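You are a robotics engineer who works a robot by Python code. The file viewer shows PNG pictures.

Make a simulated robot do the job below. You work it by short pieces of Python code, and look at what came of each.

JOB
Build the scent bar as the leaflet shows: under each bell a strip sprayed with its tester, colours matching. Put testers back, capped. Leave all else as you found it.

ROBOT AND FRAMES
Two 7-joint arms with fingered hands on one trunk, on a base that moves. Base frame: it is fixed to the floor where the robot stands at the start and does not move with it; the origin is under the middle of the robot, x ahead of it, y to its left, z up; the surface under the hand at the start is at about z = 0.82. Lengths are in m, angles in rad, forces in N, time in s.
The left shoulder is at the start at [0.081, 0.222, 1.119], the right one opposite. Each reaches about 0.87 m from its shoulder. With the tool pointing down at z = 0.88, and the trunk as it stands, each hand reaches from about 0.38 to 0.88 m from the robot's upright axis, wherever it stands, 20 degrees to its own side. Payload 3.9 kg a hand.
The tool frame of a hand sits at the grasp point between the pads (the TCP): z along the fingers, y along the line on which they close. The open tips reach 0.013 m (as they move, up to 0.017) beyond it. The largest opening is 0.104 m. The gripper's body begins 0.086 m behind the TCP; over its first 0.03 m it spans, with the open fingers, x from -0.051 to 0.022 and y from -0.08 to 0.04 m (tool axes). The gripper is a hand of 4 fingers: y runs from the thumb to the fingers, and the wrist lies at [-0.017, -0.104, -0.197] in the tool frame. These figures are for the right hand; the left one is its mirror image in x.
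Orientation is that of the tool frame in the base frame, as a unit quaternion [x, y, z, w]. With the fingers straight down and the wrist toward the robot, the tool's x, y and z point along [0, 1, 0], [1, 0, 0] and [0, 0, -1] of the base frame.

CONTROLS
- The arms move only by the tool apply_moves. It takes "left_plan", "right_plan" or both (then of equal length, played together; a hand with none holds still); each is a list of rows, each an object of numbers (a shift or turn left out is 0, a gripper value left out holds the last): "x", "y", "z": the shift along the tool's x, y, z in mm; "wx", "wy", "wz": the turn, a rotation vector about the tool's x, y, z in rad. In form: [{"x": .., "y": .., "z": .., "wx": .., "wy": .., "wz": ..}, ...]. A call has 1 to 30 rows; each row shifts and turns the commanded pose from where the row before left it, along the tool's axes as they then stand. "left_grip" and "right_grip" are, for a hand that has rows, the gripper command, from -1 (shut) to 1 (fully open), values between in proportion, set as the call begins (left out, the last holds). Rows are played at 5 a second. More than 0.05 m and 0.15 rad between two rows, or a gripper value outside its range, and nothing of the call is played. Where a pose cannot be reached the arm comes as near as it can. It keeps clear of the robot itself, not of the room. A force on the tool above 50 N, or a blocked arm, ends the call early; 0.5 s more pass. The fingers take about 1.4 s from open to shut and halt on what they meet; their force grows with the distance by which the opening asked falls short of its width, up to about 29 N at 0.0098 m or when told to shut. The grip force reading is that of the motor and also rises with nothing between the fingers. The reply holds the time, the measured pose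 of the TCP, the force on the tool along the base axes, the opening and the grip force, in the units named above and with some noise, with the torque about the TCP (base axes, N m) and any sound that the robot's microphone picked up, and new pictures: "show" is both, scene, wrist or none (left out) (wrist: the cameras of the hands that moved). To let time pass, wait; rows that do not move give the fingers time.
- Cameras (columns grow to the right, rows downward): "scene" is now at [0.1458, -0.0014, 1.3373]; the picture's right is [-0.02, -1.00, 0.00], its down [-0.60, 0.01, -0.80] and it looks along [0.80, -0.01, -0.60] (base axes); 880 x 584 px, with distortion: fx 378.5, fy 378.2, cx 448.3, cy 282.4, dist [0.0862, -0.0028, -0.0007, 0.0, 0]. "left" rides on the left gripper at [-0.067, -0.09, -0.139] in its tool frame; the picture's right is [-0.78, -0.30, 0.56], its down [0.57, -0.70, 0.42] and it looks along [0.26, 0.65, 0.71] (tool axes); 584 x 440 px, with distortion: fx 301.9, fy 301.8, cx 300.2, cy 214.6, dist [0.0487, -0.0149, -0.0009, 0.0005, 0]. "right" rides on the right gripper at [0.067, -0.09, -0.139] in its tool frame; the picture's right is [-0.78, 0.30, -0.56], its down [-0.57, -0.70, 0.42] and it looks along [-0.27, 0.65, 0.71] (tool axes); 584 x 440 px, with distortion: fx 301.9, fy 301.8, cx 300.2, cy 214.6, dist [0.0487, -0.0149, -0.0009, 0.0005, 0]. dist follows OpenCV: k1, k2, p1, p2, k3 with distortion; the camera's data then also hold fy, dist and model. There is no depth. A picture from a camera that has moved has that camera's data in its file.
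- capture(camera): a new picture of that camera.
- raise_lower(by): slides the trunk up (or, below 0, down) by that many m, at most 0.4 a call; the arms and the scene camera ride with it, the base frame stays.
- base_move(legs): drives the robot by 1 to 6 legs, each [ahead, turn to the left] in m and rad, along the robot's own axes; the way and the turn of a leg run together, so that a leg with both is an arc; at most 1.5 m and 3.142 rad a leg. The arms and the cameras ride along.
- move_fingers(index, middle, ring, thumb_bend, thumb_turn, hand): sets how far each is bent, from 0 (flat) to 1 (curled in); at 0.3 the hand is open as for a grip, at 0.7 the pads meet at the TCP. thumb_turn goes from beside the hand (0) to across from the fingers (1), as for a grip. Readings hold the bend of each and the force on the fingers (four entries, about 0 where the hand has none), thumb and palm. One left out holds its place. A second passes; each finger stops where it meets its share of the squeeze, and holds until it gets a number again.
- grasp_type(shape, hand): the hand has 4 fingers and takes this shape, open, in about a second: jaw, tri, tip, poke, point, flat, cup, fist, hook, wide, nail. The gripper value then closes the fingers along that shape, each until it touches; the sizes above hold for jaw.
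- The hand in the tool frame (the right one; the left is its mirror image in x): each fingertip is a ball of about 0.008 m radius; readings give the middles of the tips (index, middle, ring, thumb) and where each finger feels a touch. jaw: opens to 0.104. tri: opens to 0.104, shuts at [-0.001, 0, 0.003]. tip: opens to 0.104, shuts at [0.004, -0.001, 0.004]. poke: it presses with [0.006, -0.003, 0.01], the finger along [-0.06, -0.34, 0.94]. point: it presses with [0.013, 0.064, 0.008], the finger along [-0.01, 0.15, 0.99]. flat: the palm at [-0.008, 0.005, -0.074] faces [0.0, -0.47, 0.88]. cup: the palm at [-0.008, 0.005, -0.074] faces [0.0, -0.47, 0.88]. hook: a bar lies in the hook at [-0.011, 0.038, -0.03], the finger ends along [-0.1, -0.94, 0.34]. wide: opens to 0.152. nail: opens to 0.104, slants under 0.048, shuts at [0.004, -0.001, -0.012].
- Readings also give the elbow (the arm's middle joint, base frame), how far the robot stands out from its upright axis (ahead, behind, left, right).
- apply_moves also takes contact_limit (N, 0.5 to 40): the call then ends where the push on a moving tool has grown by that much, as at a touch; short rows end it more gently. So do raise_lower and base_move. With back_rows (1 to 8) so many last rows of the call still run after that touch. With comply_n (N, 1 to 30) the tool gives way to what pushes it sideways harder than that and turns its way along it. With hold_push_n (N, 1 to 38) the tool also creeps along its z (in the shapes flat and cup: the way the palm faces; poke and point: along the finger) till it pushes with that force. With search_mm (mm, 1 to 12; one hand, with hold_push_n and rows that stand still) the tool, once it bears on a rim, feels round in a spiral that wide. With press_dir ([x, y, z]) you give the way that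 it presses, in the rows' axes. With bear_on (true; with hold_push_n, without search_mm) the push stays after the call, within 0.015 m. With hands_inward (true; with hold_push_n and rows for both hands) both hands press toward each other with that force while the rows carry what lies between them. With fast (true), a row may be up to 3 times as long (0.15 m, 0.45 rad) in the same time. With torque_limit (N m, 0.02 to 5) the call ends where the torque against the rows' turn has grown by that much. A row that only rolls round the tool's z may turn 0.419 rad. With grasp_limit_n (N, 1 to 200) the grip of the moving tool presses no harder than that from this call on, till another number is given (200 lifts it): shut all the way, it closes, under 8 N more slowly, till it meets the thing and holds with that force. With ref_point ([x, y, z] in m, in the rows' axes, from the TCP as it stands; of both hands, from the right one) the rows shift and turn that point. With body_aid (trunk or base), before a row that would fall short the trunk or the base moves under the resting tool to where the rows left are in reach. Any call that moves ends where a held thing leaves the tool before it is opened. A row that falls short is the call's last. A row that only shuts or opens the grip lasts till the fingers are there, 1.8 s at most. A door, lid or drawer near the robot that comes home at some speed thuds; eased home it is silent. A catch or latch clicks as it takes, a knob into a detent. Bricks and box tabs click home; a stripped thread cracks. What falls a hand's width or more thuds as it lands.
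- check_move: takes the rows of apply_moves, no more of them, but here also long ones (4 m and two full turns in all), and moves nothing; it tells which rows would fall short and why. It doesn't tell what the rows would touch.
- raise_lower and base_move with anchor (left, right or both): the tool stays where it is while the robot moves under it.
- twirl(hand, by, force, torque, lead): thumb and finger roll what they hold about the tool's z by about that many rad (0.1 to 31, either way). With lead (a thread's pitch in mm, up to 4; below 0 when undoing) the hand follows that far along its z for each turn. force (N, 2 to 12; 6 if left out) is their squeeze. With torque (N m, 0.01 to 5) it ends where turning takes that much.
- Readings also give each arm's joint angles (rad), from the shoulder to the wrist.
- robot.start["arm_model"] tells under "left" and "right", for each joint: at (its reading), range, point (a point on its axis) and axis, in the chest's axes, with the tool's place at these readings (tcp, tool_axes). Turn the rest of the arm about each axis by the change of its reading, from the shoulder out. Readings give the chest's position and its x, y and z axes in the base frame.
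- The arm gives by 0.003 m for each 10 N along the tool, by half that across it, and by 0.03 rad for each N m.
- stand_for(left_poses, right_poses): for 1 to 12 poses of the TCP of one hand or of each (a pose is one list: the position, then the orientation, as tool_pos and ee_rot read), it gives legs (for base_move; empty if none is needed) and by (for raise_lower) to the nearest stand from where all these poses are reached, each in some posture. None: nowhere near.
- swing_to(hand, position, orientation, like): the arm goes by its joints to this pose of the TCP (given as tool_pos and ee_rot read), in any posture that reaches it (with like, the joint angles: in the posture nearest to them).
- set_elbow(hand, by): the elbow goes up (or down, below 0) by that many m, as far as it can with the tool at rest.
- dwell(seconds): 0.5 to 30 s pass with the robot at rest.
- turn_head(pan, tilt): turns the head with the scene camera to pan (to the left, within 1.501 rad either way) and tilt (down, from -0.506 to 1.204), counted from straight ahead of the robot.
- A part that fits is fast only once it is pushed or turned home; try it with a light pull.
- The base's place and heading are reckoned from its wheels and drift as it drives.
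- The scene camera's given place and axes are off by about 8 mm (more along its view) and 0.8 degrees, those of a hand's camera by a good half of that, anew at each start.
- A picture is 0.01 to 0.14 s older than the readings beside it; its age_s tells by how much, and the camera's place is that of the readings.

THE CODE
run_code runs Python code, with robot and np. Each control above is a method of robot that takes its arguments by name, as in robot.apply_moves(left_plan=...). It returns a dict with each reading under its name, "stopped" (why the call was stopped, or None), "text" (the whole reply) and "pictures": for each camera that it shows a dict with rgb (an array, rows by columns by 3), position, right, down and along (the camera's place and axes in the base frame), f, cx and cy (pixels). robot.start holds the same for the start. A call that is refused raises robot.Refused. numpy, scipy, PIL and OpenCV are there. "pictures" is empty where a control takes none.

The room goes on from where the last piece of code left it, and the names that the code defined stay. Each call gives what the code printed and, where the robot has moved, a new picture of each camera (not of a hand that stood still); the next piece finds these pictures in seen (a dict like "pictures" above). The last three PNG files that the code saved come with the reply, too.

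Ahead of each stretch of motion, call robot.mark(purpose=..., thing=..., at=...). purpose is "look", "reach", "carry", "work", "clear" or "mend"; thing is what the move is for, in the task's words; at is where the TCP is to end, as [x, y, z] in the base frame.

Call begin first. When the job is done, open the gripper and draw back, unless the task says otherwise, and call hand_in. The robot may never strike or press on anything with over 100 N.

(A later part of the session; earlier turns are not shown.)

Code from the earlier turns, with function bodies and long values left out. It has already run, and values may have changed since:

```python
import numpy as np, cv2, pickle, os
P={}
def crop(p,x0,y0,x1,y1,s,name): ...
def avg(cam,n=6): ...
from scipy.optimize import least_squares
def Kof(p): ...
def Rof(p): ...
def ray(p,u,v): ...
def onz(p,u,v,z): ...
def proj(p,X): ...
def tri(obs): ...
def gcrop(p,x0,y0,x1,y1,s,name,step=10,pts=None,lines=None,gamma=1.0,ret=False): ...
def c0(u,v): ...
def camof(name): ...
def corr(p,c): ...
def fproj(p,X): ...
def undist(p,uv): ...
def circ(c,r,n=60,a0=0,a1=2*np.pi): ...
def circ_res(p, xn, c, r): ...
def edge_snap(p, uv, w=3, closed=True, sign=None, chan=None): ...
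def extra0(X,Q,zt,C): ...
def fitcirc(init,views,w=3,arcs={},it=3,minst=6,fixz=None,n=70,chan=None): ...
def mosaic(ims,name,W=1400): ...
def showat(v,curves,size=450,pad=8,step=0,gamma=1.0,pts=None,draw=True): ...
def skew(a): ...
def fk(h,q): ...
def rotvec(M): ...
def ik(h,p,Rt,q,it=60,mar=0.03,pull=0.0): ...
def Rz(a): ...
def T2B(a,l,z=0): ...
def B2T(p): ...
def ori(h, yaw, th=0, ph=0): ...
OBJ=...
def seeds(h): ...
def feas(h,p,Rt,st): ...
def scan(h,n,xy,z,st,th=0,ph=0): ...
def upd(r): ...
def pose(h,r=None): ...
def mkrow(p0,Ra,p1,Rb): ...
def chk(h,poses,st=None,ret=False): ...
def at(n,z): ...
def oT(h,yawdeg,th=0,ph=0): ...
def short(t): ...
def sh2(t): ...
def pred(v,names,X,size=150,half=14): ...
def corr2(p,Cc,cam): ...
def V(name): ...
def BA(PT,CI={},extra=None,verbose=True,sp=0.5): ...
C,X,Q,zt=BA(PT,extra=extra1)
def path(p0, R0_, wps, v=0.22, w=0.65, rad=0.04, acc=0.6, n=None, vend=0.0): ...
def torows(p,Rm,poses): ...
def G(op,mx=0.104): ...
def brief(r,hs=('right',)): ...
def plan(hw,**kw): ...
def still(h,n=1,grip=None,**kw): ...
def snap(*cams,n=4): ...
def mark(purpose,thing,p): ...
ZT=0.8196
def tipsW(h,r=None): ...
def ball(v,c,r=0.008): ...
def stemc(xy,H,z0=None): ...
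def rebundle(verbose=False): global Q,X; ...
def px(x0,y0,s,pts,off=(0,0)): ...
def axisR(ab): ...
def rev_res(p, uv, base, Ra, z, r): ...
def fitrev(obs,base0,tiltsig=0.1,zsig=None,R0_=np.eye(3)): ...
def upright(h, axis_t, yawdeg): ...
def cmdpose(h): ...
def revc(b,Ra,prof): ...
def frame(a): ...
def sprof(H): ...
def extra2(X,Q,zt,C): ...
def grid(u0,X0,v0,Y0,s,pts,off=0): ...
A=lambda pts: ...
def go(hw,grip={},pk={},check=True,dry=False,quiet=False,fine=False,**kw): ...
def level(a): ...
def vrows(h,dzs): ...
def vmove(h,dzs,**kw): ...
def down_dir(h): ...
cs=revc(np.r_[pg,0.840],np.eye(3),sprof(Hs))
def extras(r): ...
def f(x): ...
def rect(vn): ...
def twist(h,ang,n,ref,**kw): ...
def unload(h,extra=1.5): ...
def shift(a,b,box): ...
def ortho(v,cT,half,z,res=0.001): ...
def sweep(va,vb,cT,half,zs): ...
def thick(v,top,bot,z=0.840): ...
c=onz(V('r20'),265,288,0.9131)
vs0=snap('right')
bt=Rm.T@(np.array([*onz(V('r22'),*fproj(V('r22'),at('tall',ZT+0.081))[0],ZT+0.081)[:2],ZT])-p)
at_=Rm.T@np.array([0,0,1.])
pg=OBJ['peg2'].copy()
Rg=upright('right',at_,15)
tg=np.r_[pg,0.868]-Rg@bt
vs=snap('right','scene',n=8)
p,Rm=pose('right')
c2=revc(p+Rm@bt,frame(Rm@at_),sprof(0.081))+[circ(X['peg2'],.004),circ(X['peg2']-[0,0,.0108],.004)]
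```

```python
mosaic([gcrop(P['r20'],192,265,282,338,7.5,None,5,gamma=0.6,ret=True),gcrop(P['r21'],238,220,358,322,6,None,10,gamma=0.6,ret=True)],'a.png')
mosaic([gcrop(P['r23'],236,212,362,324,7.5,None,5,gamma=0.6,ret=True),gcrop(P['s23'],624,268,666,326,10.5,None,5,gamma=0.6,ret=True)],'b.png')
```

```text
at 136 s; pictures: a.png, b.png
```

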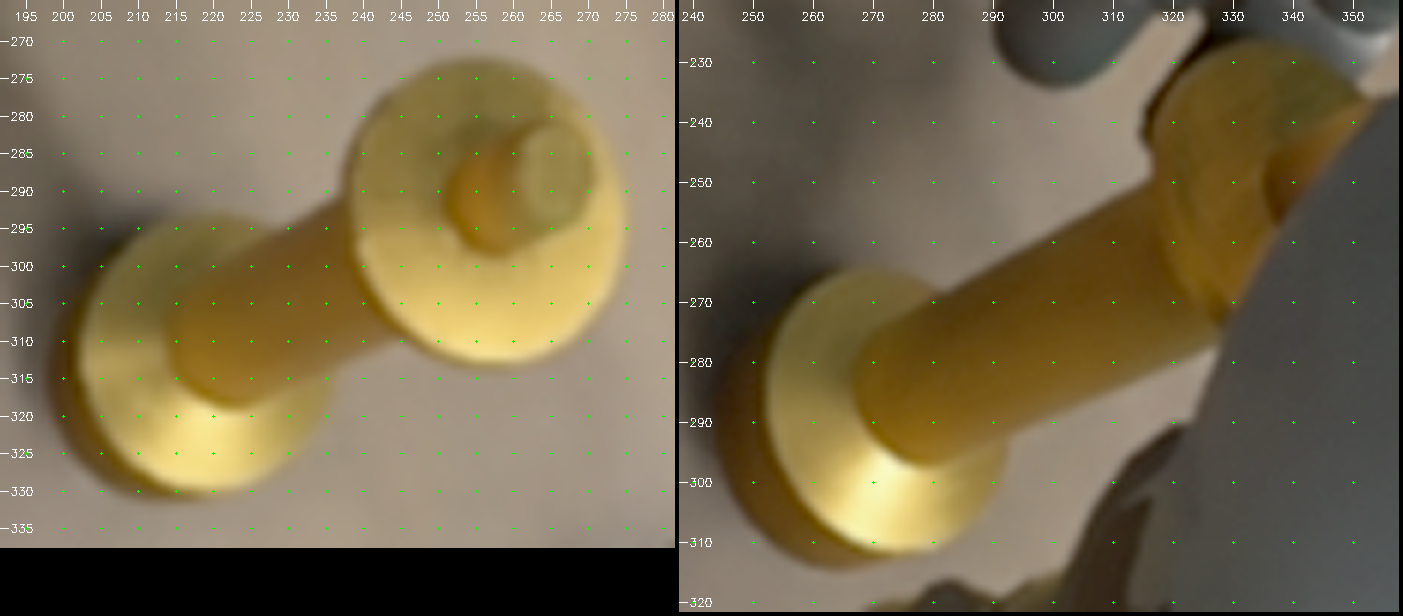

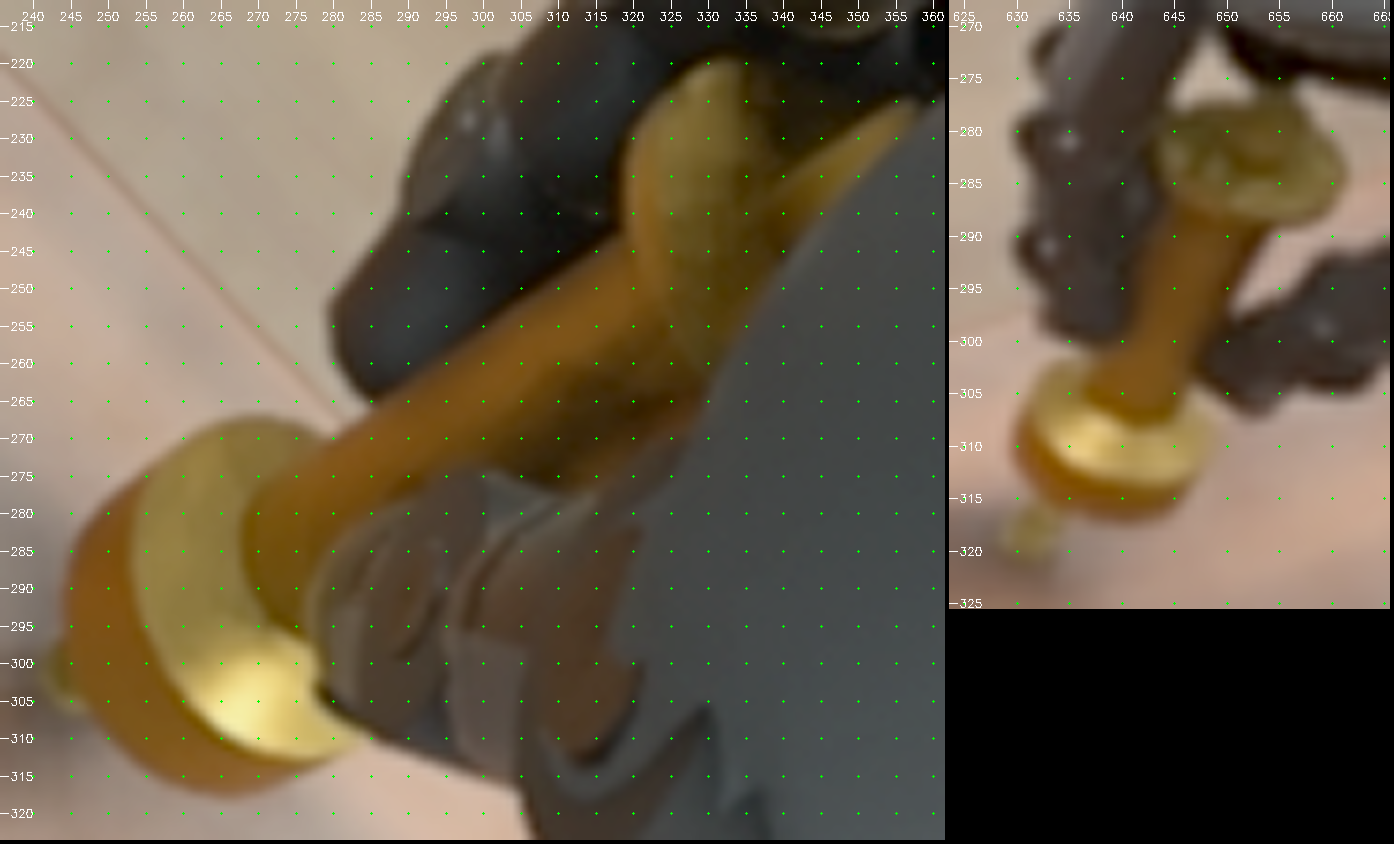

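```python
o20=dict(bot=[(198.2,315),(200,323),(205,329),(213,331.5),(199.5,307)],top=[(202,312),(205,301),(212,294.5),(220,293),(204.5,321),(211,327.7),(220,330.2),(229,327),(235.5,316)],fl=[(238.5,292),(241,281),(247,274.3),(255,272.1),(265,275.2),(272.5,283),(275.5,294),(272,305.5),(265,311.3),(257,312.9),(248,309.8),(241,302)],pin=[(266,287.3)])
o21=dict(bot=[(243.8,289),(246,279),(246.5,300.5),(253,310),(263,314.8)],top=[(252.2,285),(255,274),(262,266.5),(270,264.5),(278,266.3),(255,298),(262,307.3),(274,311.5),(285,308.5),(292.3,294)],fl=[(318.6,246),(320.5,235),(327,228),(335,226.3),(345,230),(322,261)])
def f(x):
    rb,rt,rF,z0,z1,H,pin=x[:7]; out=[]; b=np.array([*x[7:9],0])
    for o,v in [(o20,'r20'),(o21,'r21')]:
        for k,z,r_ in [('bot',z0,rb),('top',z1,rt),('fl',H,rF),('pin',pin,0)]:
            if k in o: out.append(rev_res(V(v),o[k],b,np.eye(3),z,r_))
    return np.concatenate(out)
s=least_squares(f,[.015,.015,.014,.82,.831,.9,.913,*OBJ['tall']],x_scale=.01);print(s.x,np.std(s.fun),np.sqrt(np.diag(np.linalg.inv(s.jac.T@s.jac)))*0.3)
rb_,rt_,rF_,z0_,z1_,H_,pin_=s.x[:7]
Z=lambda z:z-ZT
ob=[('r23',[(244,292),(246.5,281.5),(246,302),(252,311.5),(259,316.6),(266,318)],Z(z0_),rb_),('r23',[(253,285),(255.5,275),(262,268.5),(269,267),(277,269),(255.5,297),(261,306),(268,311.5),(276,313)],Z(z1_),rt_),('r23',[(322.3,236),(324,225),(331,219.4),(324.3,248)],Z(H_),rF_),
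('s23',[(629.6,310),(632,314),(636,316.3),(641,317.2),(645.5,315.6)],Z(z0_),rb_),('s23',[(632,306),(635,311),(641,313.6),(646,313.3),(648.7,309),(635,302)],Z(z1_),rt_),('s23',[(643.5,281),(648,277.2),(661.5,284),(659,287.5),(654,288.3),(647,285.7)],Z(H_),rF_)]
b,Ra=fitrev(ob,p+Rm@bt)
c2=revc(b,Ra,[(Z(z0_),rb_),(Z(z1_),rt_),(Z(H_),rF_),(Z(pin_),.004)])
mosaic([showat(vs[0],c2,800,pad=15,step=10,gamma=0.6),showat(vs[1],c2,580,pad=10,step=5,gamma=0.6)],'a.png')
print(p+Rm@bt,pg)
```

```text
[0.0153 0.0151 0.014  0.8218 0.8325 0.9    0.9127 0.5612 0.0056] 0.4137587322017952 [0.0002 0.0001 0.0001 0.0007 0.0004 0.0003 0.0005 0.0002 0.0001]
base [ 0.3233 -0.4917  0.8679] axis [0.0953 0.0026 0.9954] rms px 0.38 sd [0.0002 0.0002 0.0004 0.0031 0.0044]
[ 0.3233 -0.4909  0.8664] [ 0.325  -0.4911]
at 136 s; pictures: a.png
```

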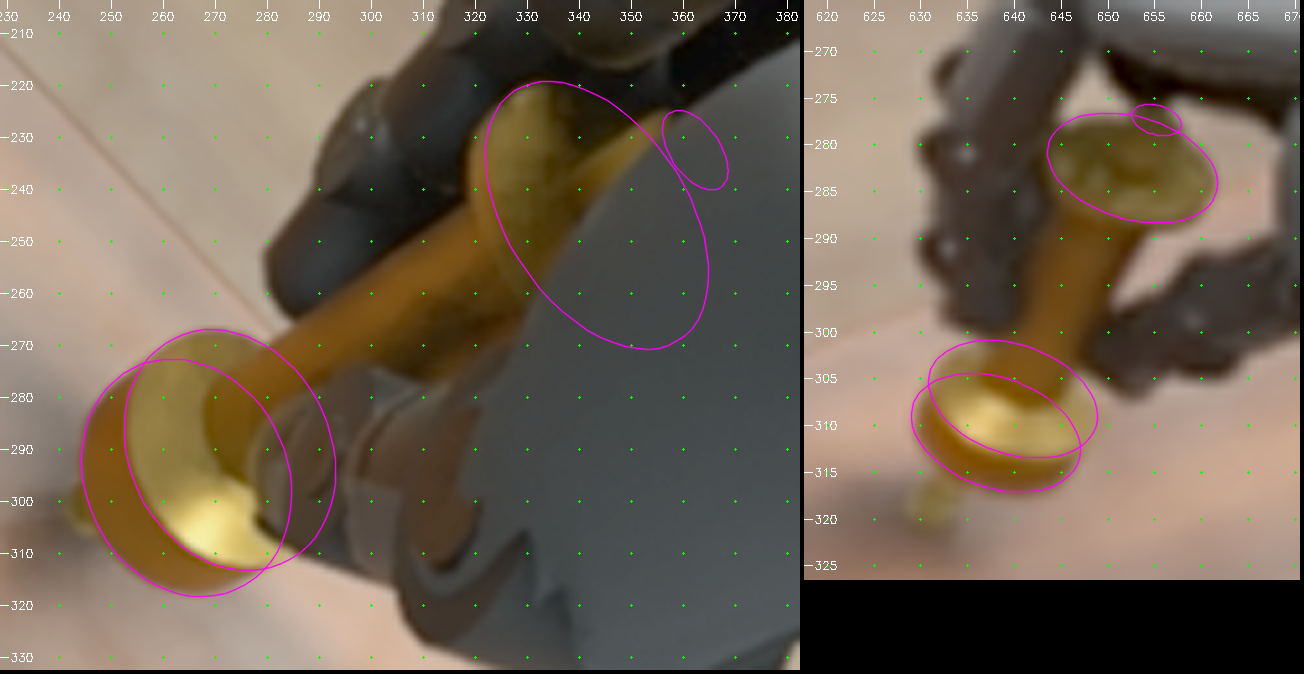

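```python
def sprof(H): return [(0.0022,0.0153),(0.0129,0.0151),(H,0.014),(H+0.0127,0.004)]
def seat(h,bt,at_,pg,ztop,depth=0.011,lim=8,clear=0.003):
    p,Rm=pose(h); Rg=level(Rm@at_)@Rm
    r=go({h:[(np.r_[pg,ztop+clear]-Rg@bt,Rg)]},pk=dict(v=0.04,w=0.15,acc=0.15),fine=True,quiet=True)
    p,Rm=pose(h); f=p+Rm@bt; print('above',f,'axis',Rm@at_,r[h+'_ft_force'])
    e=(np.array(pg)-f[:2])*1000; n=int(np.ceil((f[2]-ztop+depth+0.008)/0.0015))
    rows=[dict(zip('xyz',map(float,Rm.T@np.array([*(e/2 if i<2 else [0,0]),-1.0 if i<2 else -1.5])))) for i in range(n)]
    r=upd(robot.apply_moves(**{h+'_plan':rows},contact_limit=lim)); p,Rm=pose(h)
    print('after',p+Rm@bt,'axis',Rm@at_,r[h+'_ft_force'],r[h+'_torque'],(r['stopped'] or '')[:30]); extras(r); return r
p,Rm=pose('right'); bt=Rm.T@(b-p); at_=Rm.T@Ra[:,2]
r=seat('right',bt,at_,pg,0.8504)
vs=snap('right','scene',n=8)
c2=revc(np.r_[pg,0.840],np.eye(3),sprof(0.0804))
mosaic([showat(vs[0],c2,800,pad=15,step=10,gamma=0.6),showat(vs[1],c2,580,pad=10,step=5,gamma=0.6)],'a.png')
```

```text
above [ 0.3261 -0.4937  0.8554] axis [0.0035 0.0023 1.    ] [0.2, -0.2, -2.8]
after [ 0.325  -0.4903  0.8505] axis [0.0035 0.0051 1.    ] [0.9, -2.1, -2.6] [-0.08, -0.03, 0.02] stopped in row 7 (right hand):
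["stopped in row 7 (right hand): the force on the tool changed by as much as was asked; the commanded pose now lies on the row's line, as far along as the tool got"]
views ['r24', 's24']
at 139 s; pictures: scene, right, a.png
```

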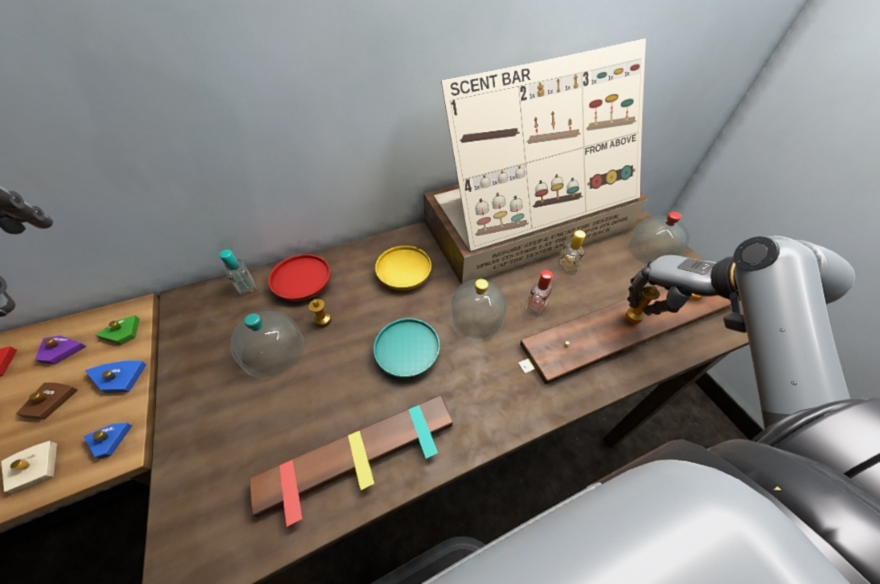

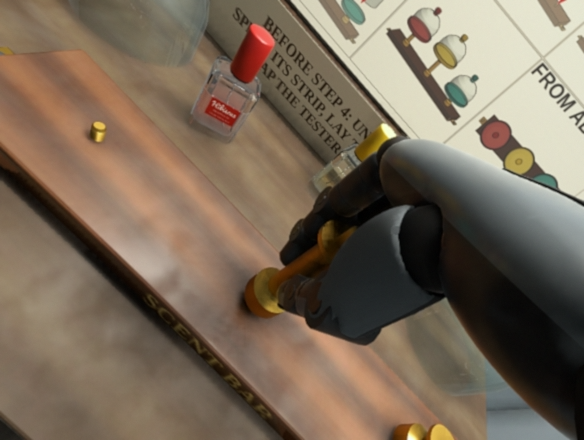

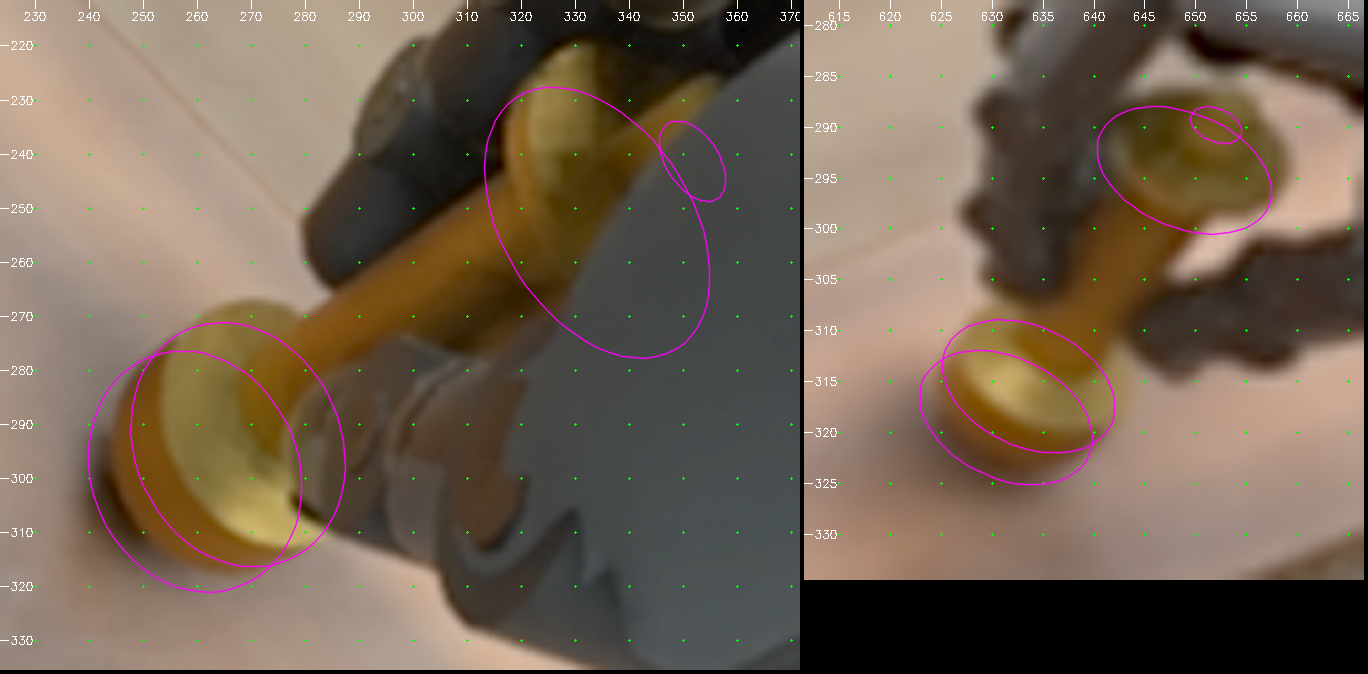

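```python
mark('work','press tall stem home on its peg',np.r_[pg,0.842]-pose('right')[1]@bt)
r=still('right',6,hold_push_n=20,search_mm=3.5,press_dir=down_dir('right'))
p,Rm=pose('right');print('foot',p+Rm@bt,Rm@at_); extras(r)
vs=snap('right','scene',n=8)
mosaic([showat(vs[0],c2,800,pad=15,step=10,gamma=0.6),showat(vs[1],c2,580,pad=10,step=5,gamma=0.6)],'a.png')
```

```text
right T [ 0.4472 -0.3788  0.8858] B [ 0.3236 -0.4886  0.8858] F [1.5, 0.5, 5.8] M [-0.06, -0.03, -0.02] op 0.0015 gf 28.8 ff [23.7, 15.5, 0.1, 0.1, 26.0, 0.1]
   q [-0.375, 0.428, 0.709, 1.946, 1.117, -1.342, -0.766] elbowT [ 0.0715 -0.1971  1.0198] z [ 0.096  -0.001  -0.9954] tips [[0.0081, 0.0113, 0.0033], [-0.0114, 0.0067, 0.0042], [-0.0304, -0.0033, -0.0638], [-0.0007, -0.0119, 0.0029]]
t 155.7 stopped None chest z 1.2613 {'left_mean force': [-0.01, 0.0, 0.02], 'right_mean force': [0.42, -0.28, 3.2], 'right_touch': [[0.0042, 0.0081, 0.0042], [-0.0063, 0.0043, 0.007], None, [0.0004, -0.0071, 0.0027]], "right joints allow a turn about the tool's z of": [4.538, -2.967], 'the right tool went since the first touch': [-0.0003, -0.0004, 0.0001]}
foot [ 0.3264 -0.4908  0.8446] [-0.0064  0.0066  1.    ]
['the right tool went since the first touch: [-0.0003, -0.0004, 0.0001]']
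views ['r25', 's25']
at 156 s; pictures: scene, right, a.png
```

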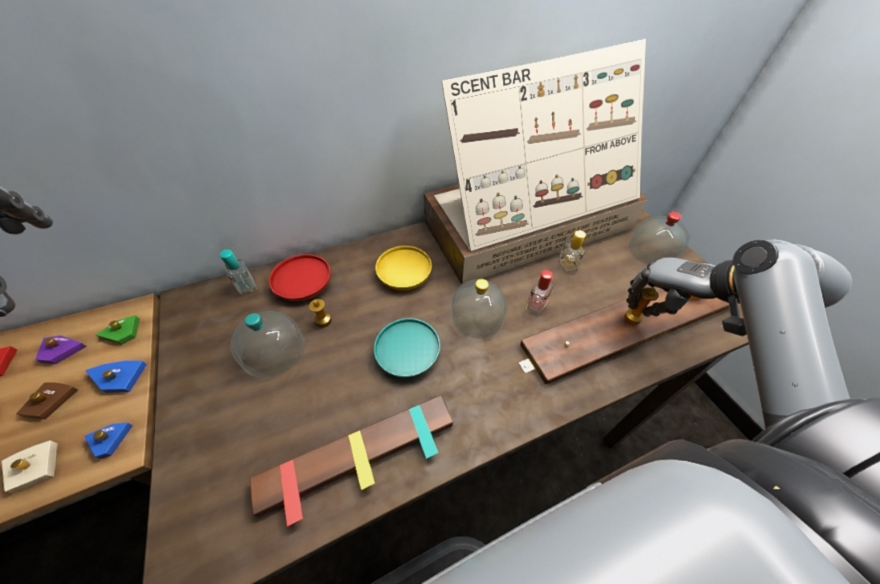

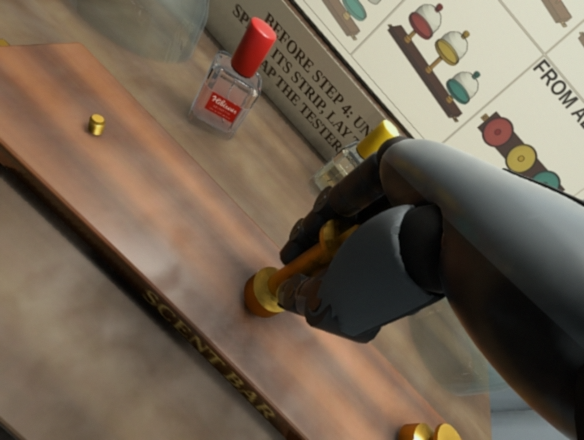

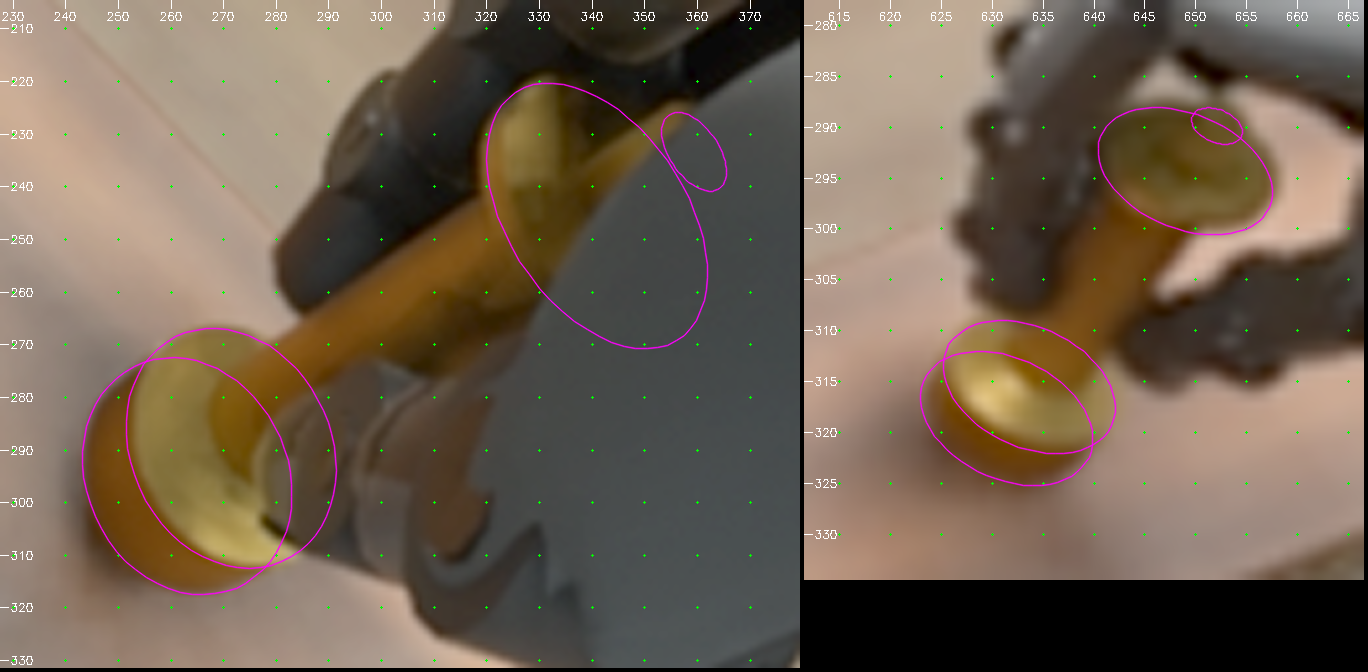

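```python
def press(h,N,n=8,comply=2,**kw):
    r=upd(robot.apply_moves(**{h+'_plan':[{'x':0.0}]*n},hold_push_n=N,press_dir=down_dir(h),**({'comply_n':comply} if comply else {}),**kw))
    print('press',pose(h)[0],r[h+'_ft_force'],r[h+'_torque'],'op',r[h+'_opening'],r[h+'_finger forces'],r['stopped']); extras(r); return r
def pull(h,mm=5,lim=None):
    z0=pose(h)[0][2]
    rows=vrows(h,unload(h,0)+[mm/3]*3+[0,0,0])
    r=upd(robot.apply_moves(**{h+'_plan':rows}))
    print('pull: rose',round((pose(h)[0][2]-z0)*1000,1),'mean',r.get(h+'_mean force'),r[h+'_torque'],r['stopped']); extras(r); return r
r=press('right',21,9)
p,Rm=pose('right');print('foot',p+Rm@bt,Rm@at_)
mark('work','light pull on the tall stem',p+[0,0,0.002])
r=pull('right',5.5)
```

```text
press [ 0.324  -0.49    0.8842] [-0.6, -3.3, 18.8] [-0.08, -0.06, -0.04] op 0.0023 [19.8, 21.9, 0.0, 0.0, 31.4, 0.0] None
[]
foot [ 0.3271 -0.4925  0.8431] [-0.0148  0.0152  0.9998]
unload 10.9
pull: rose 5.5 mean [1.3, -0.23, -2.54] [0.0, -0.01, 0.02] None
[]
at 160 s; pictures: scene, right
```

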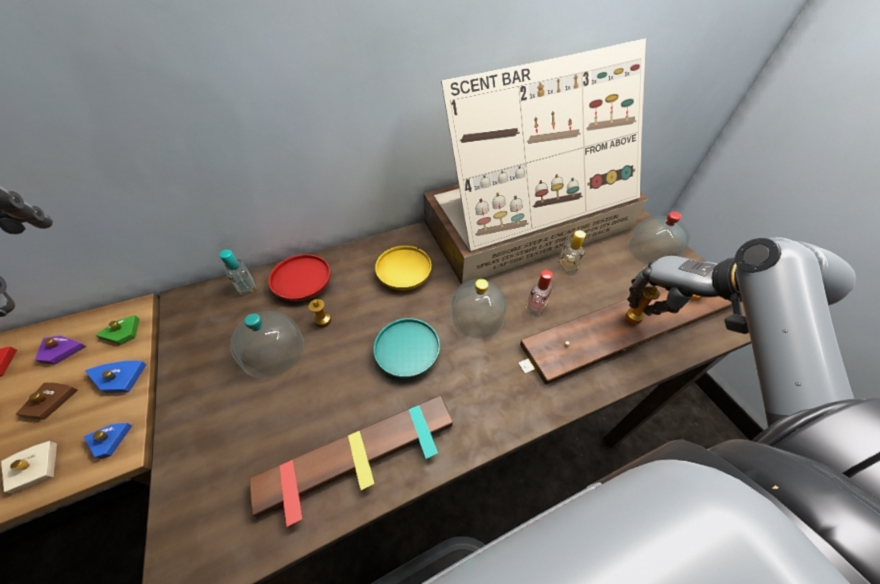

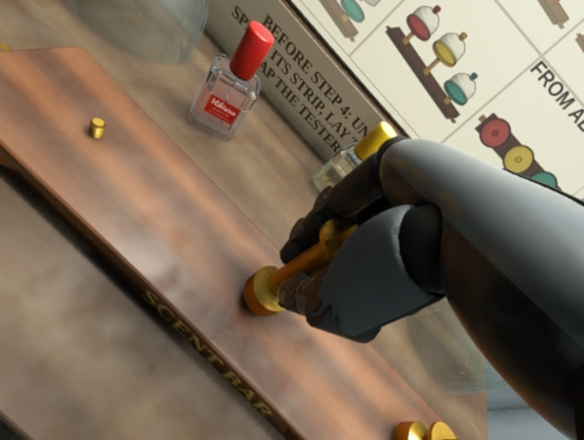

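```python
p,Rm=pose('right')
mark('work','lift tall stem clear and press it home again',p-[0,0,0.005])
r=upd(robot.apply_moves(right_plan=vrows('right',[3,4,3,0,-2,-2,-2,-2,-1.5])));print(pose('right')[0],r['right_ft_force'])
r=press('right',38,16)
vs=snap('right','scene',n=6)
mosaic([showat(vs[0],c2,800,pad=15,step=10,gamma=0.6),showat(vs[1],c2,580,pad=10,step=5,gamma=0.6)],'a.png')
mark('work','light pull on the tall stem',pose('right')[0]+[0,0,0.002])
r=pull('right',5.5)
```

```text
[ 0.3222 -0.4886  0.8917] [-1.6, 0.1, 4.2]
press [ 0.3205 -0.4902  0.8725] [-2.6, -0.9, 33.4] [0.05, -0.02, -0.02] op 0.0034 [27.5, 19.9, 0.1, 0.0, 32.5, 0.0] None
[]
views ['r26', 's26']
unload 18.9
pull: rose 5.6 mean [0.28, 0.5, -2.15] [0.03, 0.01, 0.03] None
[]
at 167 s; pictures: scene, right, a.png
```

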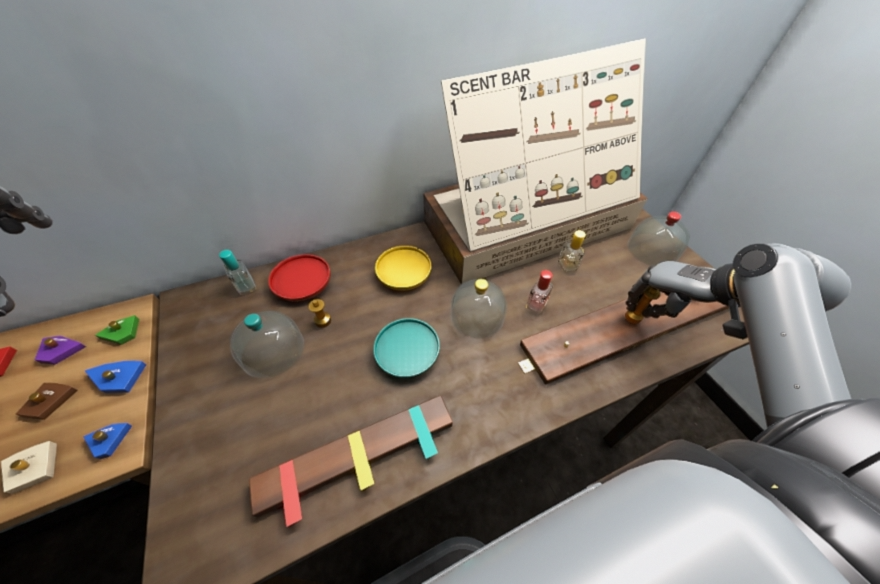

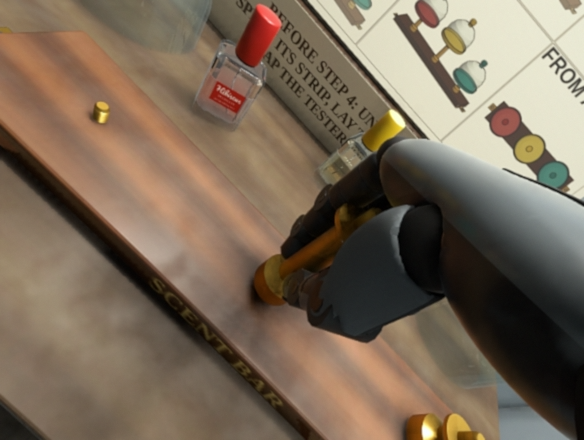

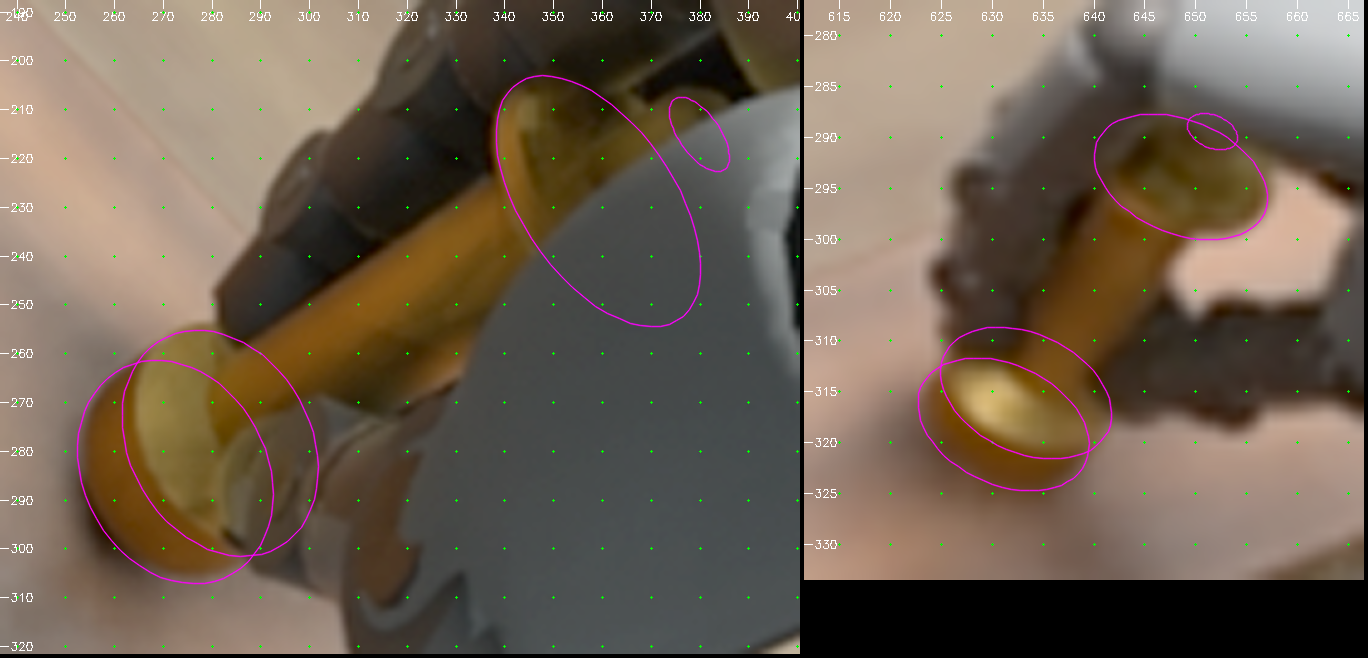

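```python
mark('work','push and twist the tall stem home',pose('right')[0]-[0,0,0.005])
r=press('right',8,6,comply=1.5)
p,Rm=pose('right'); bt=Rm.T@(np.r_[pg,0.8425]-p); print(bt)
s_before=avg('scene',8)
r=twist('right',-1.0,10,bt,hold_push_n=8,press_dir=down_dir('right'),torque_limit=0.4)
r=press('right',3,5,comply=1)
mark('work','light pull on the tall stem',pose('right')[0]+[0,0,0.002])
r=pull('right',5.5)
```

```text
press [ 0.3194 -0.49    0.8734] [0.9, 3.5, 5.3] [0.0, 0.18, 0.01] op 0.0019 [26.3, 15.6, 0.1, 0.0, 27.3, 0.0] None
[]
[-0.0011  0.0029  0.0313]
right T [ 0.4428 -0.3754  0.8721] B [ 0.3204 -0.4841  0.8721] F [-4.4, 4.9, 5.7] M [0.06, 0.07, 0.04] op 0.0019 gf 28.9 ff [23.4, 17.9, 0.0, 0.0, 30.9, 0.0]
   q [-0.274, -0.024, 0.574, 2.119, 0.04, -1.168, 0.148] elbowT [ 0.1037 -0.0705  0.974 ] z [ 0.0487 -0.0693 -0.9964] tips [[0.0082, 0.0145, 0.0054], [-0.011, -0.0024, -0.0018], [-0.0304, -0.0033, -0.0638], [-0.0009, -0.0084, 0.0009]]
t 171.4 stopped None chest z 1.2612 {'right_touch': [[0.0064, 0.0125, 0.0047], [-0.0058, 0.0023, -0.0024], None, [-0.0024, -0.0028, 0.0024]], "right joints allow a turn about the tool's z of": [0.524, -4.014]}
press [ 0.3203 -0.4838  0.8724] [-0.4, 0.3, 0.3] [0.03, 0.08, 0.03] op 0.0019 [24.9, 17.9, 0.1, 0.0, 26.8, 0.0] None
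[]
unload -0.1
pull: rose 1.4 mean [1.42, 0.21, -7.72] [0.08, 0.04, 0.03] None
[]
at 175 s; pictures: scene, right
```

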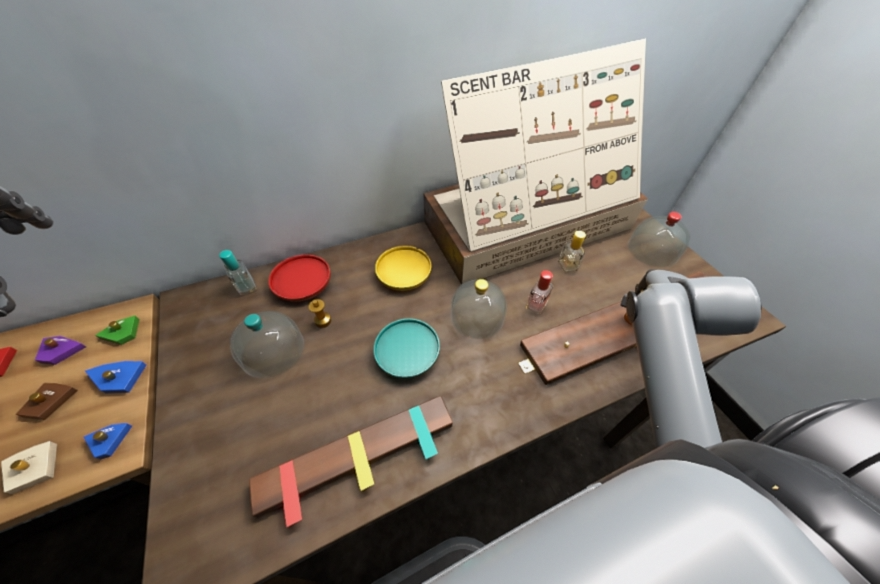

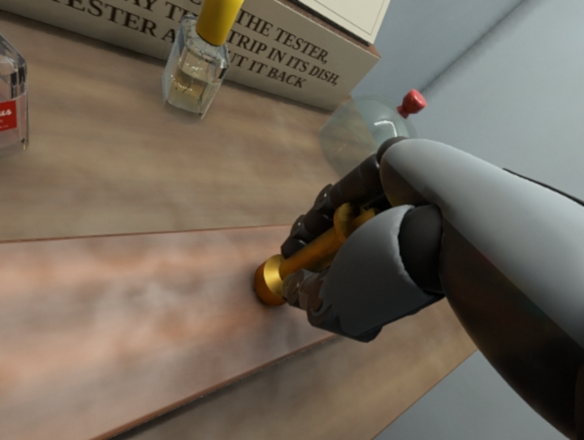

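```python
mark('work','turn the tall stem home',pose('right')[0])
r=press('right',3,4,comply=1)
p,Rm=pose('right'); bt=Rm.T@(np.r_[pg,0.8425]-p); y0=np.arctan2(Rm[1,1],Rm[0,1])
w=Rm.T@np.array([0,0,-0.1]); print(robot.check_move(right_plan=[dict(wx=float(w[0]),wy=float(w[1]),wz=float(w[2]))]*12)['text'].split('\n')[0])
r=twist('right',-0.5,8,bt,torque_limit=0.1)
p,Rm=pose('right');print('turned',np.arctan2(Rm[1,1],Rm[0,1])-y0); extras(r)
```

```text
press [ 0.3213 -0.4842  0.8734] [0.3, 0.9, 3.9] [0.07, 0.02, 0.02] op 0.002 [24.5, 16.7, 0.1, 0.0, 27.5, 0.0] None
[]
every row is in reach
right T [ 0.4454 -0.3736  0.873 ] B [ 0.3234 -0.4831  0.873 ] F [-1.0, 0.7, 3.7] M [0.17, 0.01, -0.01] op 0.002 gf 28.7 ff [24.7, 18.0, 0.0, 0.0, 27.8, 0.0]
   q [-0.33, 0.141, 0.319, 2.047, -0.333, -1.333, 0.942] elbowT [ 0.092  -0.1113  0.9828] z [ 0.0101 -0.0837 -0.9964] tips [[0.0079, 0.0154, 0.0052], [-0.0113, -0.0023, -0.001], [-0.0304, -0.0033, -0.0638], [-0.0014, -0.007, 0.0012]]
t 177.7 stopped None chest z 1.2602 {'right_touch': [[0.0062, 0.0118, 0.0048], [-0.0054, 0.0021, -0.0027], None, [-0.0015, -0.0028, 0.0016]], "right joints allow a turn about the tool's z of": [2.967, -4.538]}
turned -0.4990500199882646
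[]
at 178 s; pictures: scene, right
```

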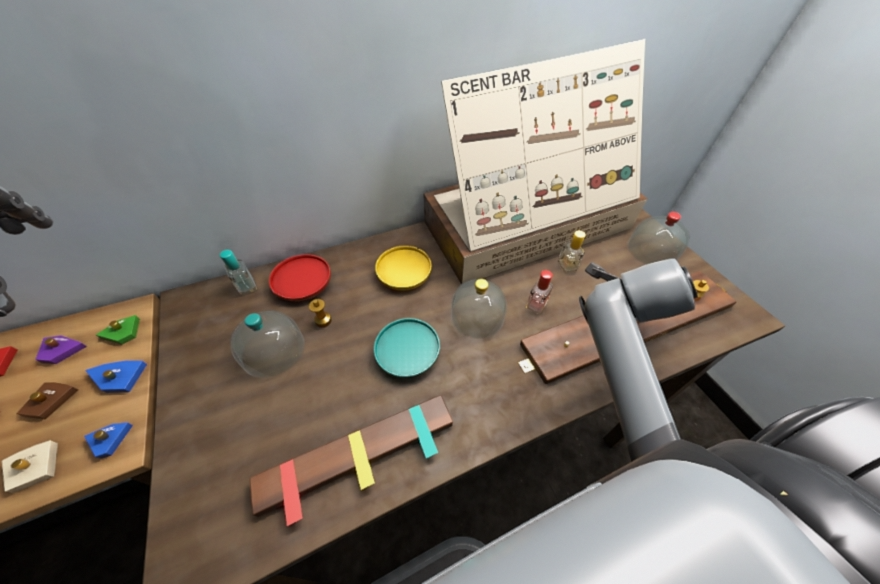

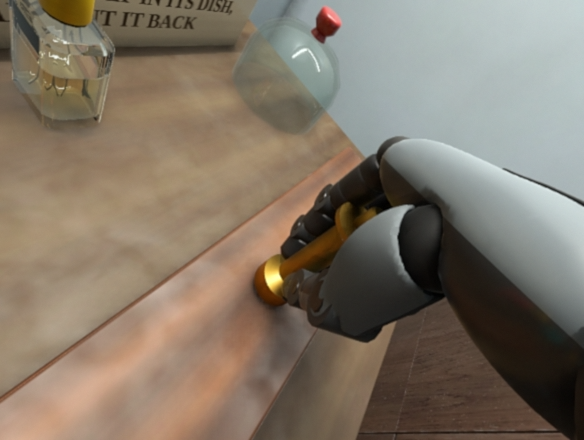

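```python
p,Rm=pose('right'); bt=Rm.T@(np.r_[pg,0.8425]-p); y0=np.arctan2(Rm[1,1],Rm[0,1])
w=Rm.T@np.array([0,0,-0.14]); print(robot.check_move(right_plan=[dict(wx=float(w[0]),wy=float(w[1]),wz=float(w[2]))]*14)['text'].split('\n')[0])
r=twist('right',-1.75,14,bt,torque_limit=0.15,hold_push_n=3,press_dir=down_dir('right'))
p,Rm=pose('right');print('turned',(np.arctan2(Rm[1,1],Rm[0,1])-y0+np.pi)%(2*np.pi)-np.pi); extras(r)
vs=snap('right','scene',n=8)
P['sb']=s_before
mosaic([showat('sb',c2,580,pad=10,step=5,gamma=0.6),showat(vs[1],c2,580,pad=10,step=5,gamma=0.6)],'a.png')
```

```text
every row is in reach
right T [ 0.455  -0.3755  0.8732] B [ 0.3321 -0.4876  0.8732] F [-5.2, 6.9, 1.5] M [0.0, -0.21, -0.03] op 0.002 gf 29.0 ff [26.5, 21.5, 0.1, 0.1, 25.4, 0.1]
   q [0.604, 0.051, 0.998, 1.206, -1.044, -2.033, 2.068] elbowT [ 0.3498 -0.0809  1.0337] z [-0.0801  0.0096 -0.9967] tips [[0.0079, 0.016, 0.0051], [-0.0113, -0.0023, -0.001], [-0.0304, -0.0033, -0.0638], [-0.0014, -0.007, 0.0012]]
t 180.9 stopped None chest z 1.2598 {'right_touch': [[0.0059, 0.0125, 0.0056], [-0.0067, 0.0033, -0.0014], None, [-0.002, -0.0024, 0.0012]], "right joints allow a turn about the tool's z of": [1.047, -6.109]}
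turned -1.75376903482337
[]
views ['r27', 's27']
at 181 s; pictures: scene, right, a.png
```

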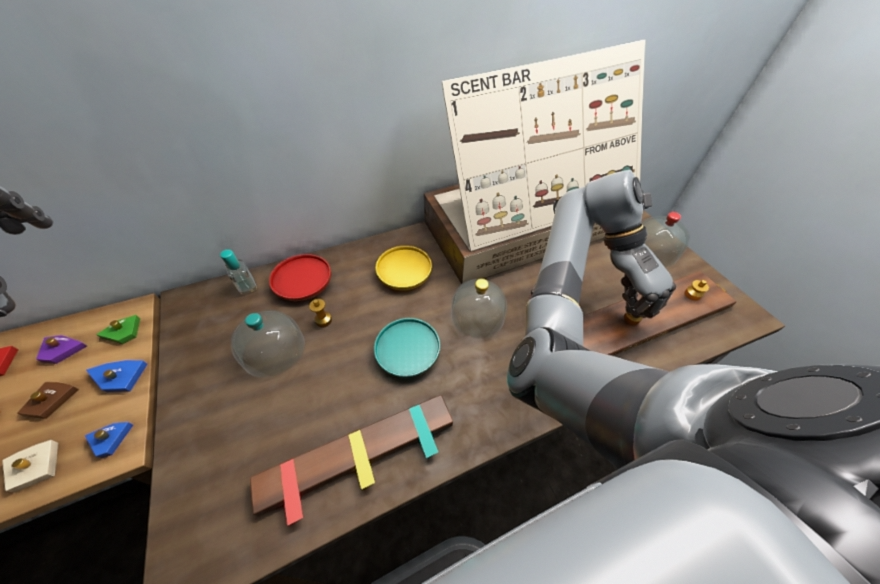

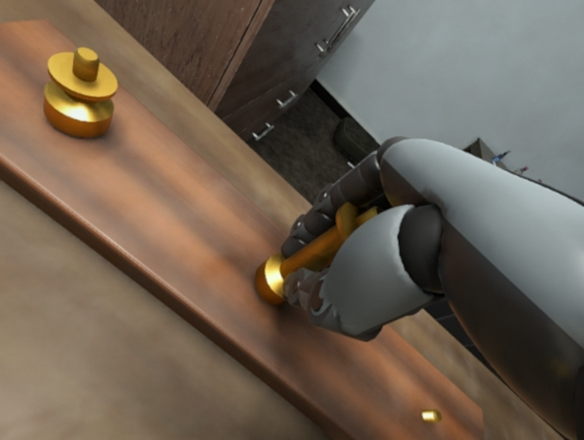

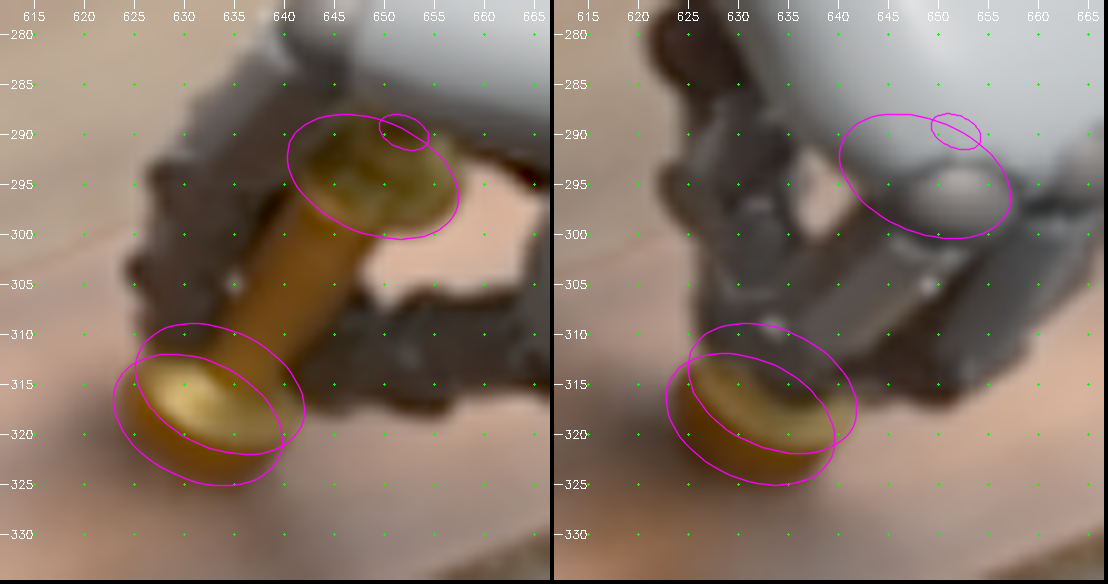

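```python
c3=revc(np.r_[OBJ['peg3'],0.840],np.eye(3),sprof(0.030))
gcrop(P['r27'],25,35,140,155,9,'a.png',0,gamma=0.7)
mosaic([showat('r27',c3,680,pad=15,step=10,gamma=0.7),showat('r24',c3,680,pad=15,step=10,gamma=0.7)],'b.png')
print(V('r27')['position'],np.degrees(np.arctan2(V('r27')['position'][2]-0.84,np.linalg.norm(V('r27')['position'][:2]-OBJ['peg3']))))
```

```text
[ 0.422  -0.5642  1.0047] 46.44986143193619
at 181 s; pictures: a.png, b.png
```

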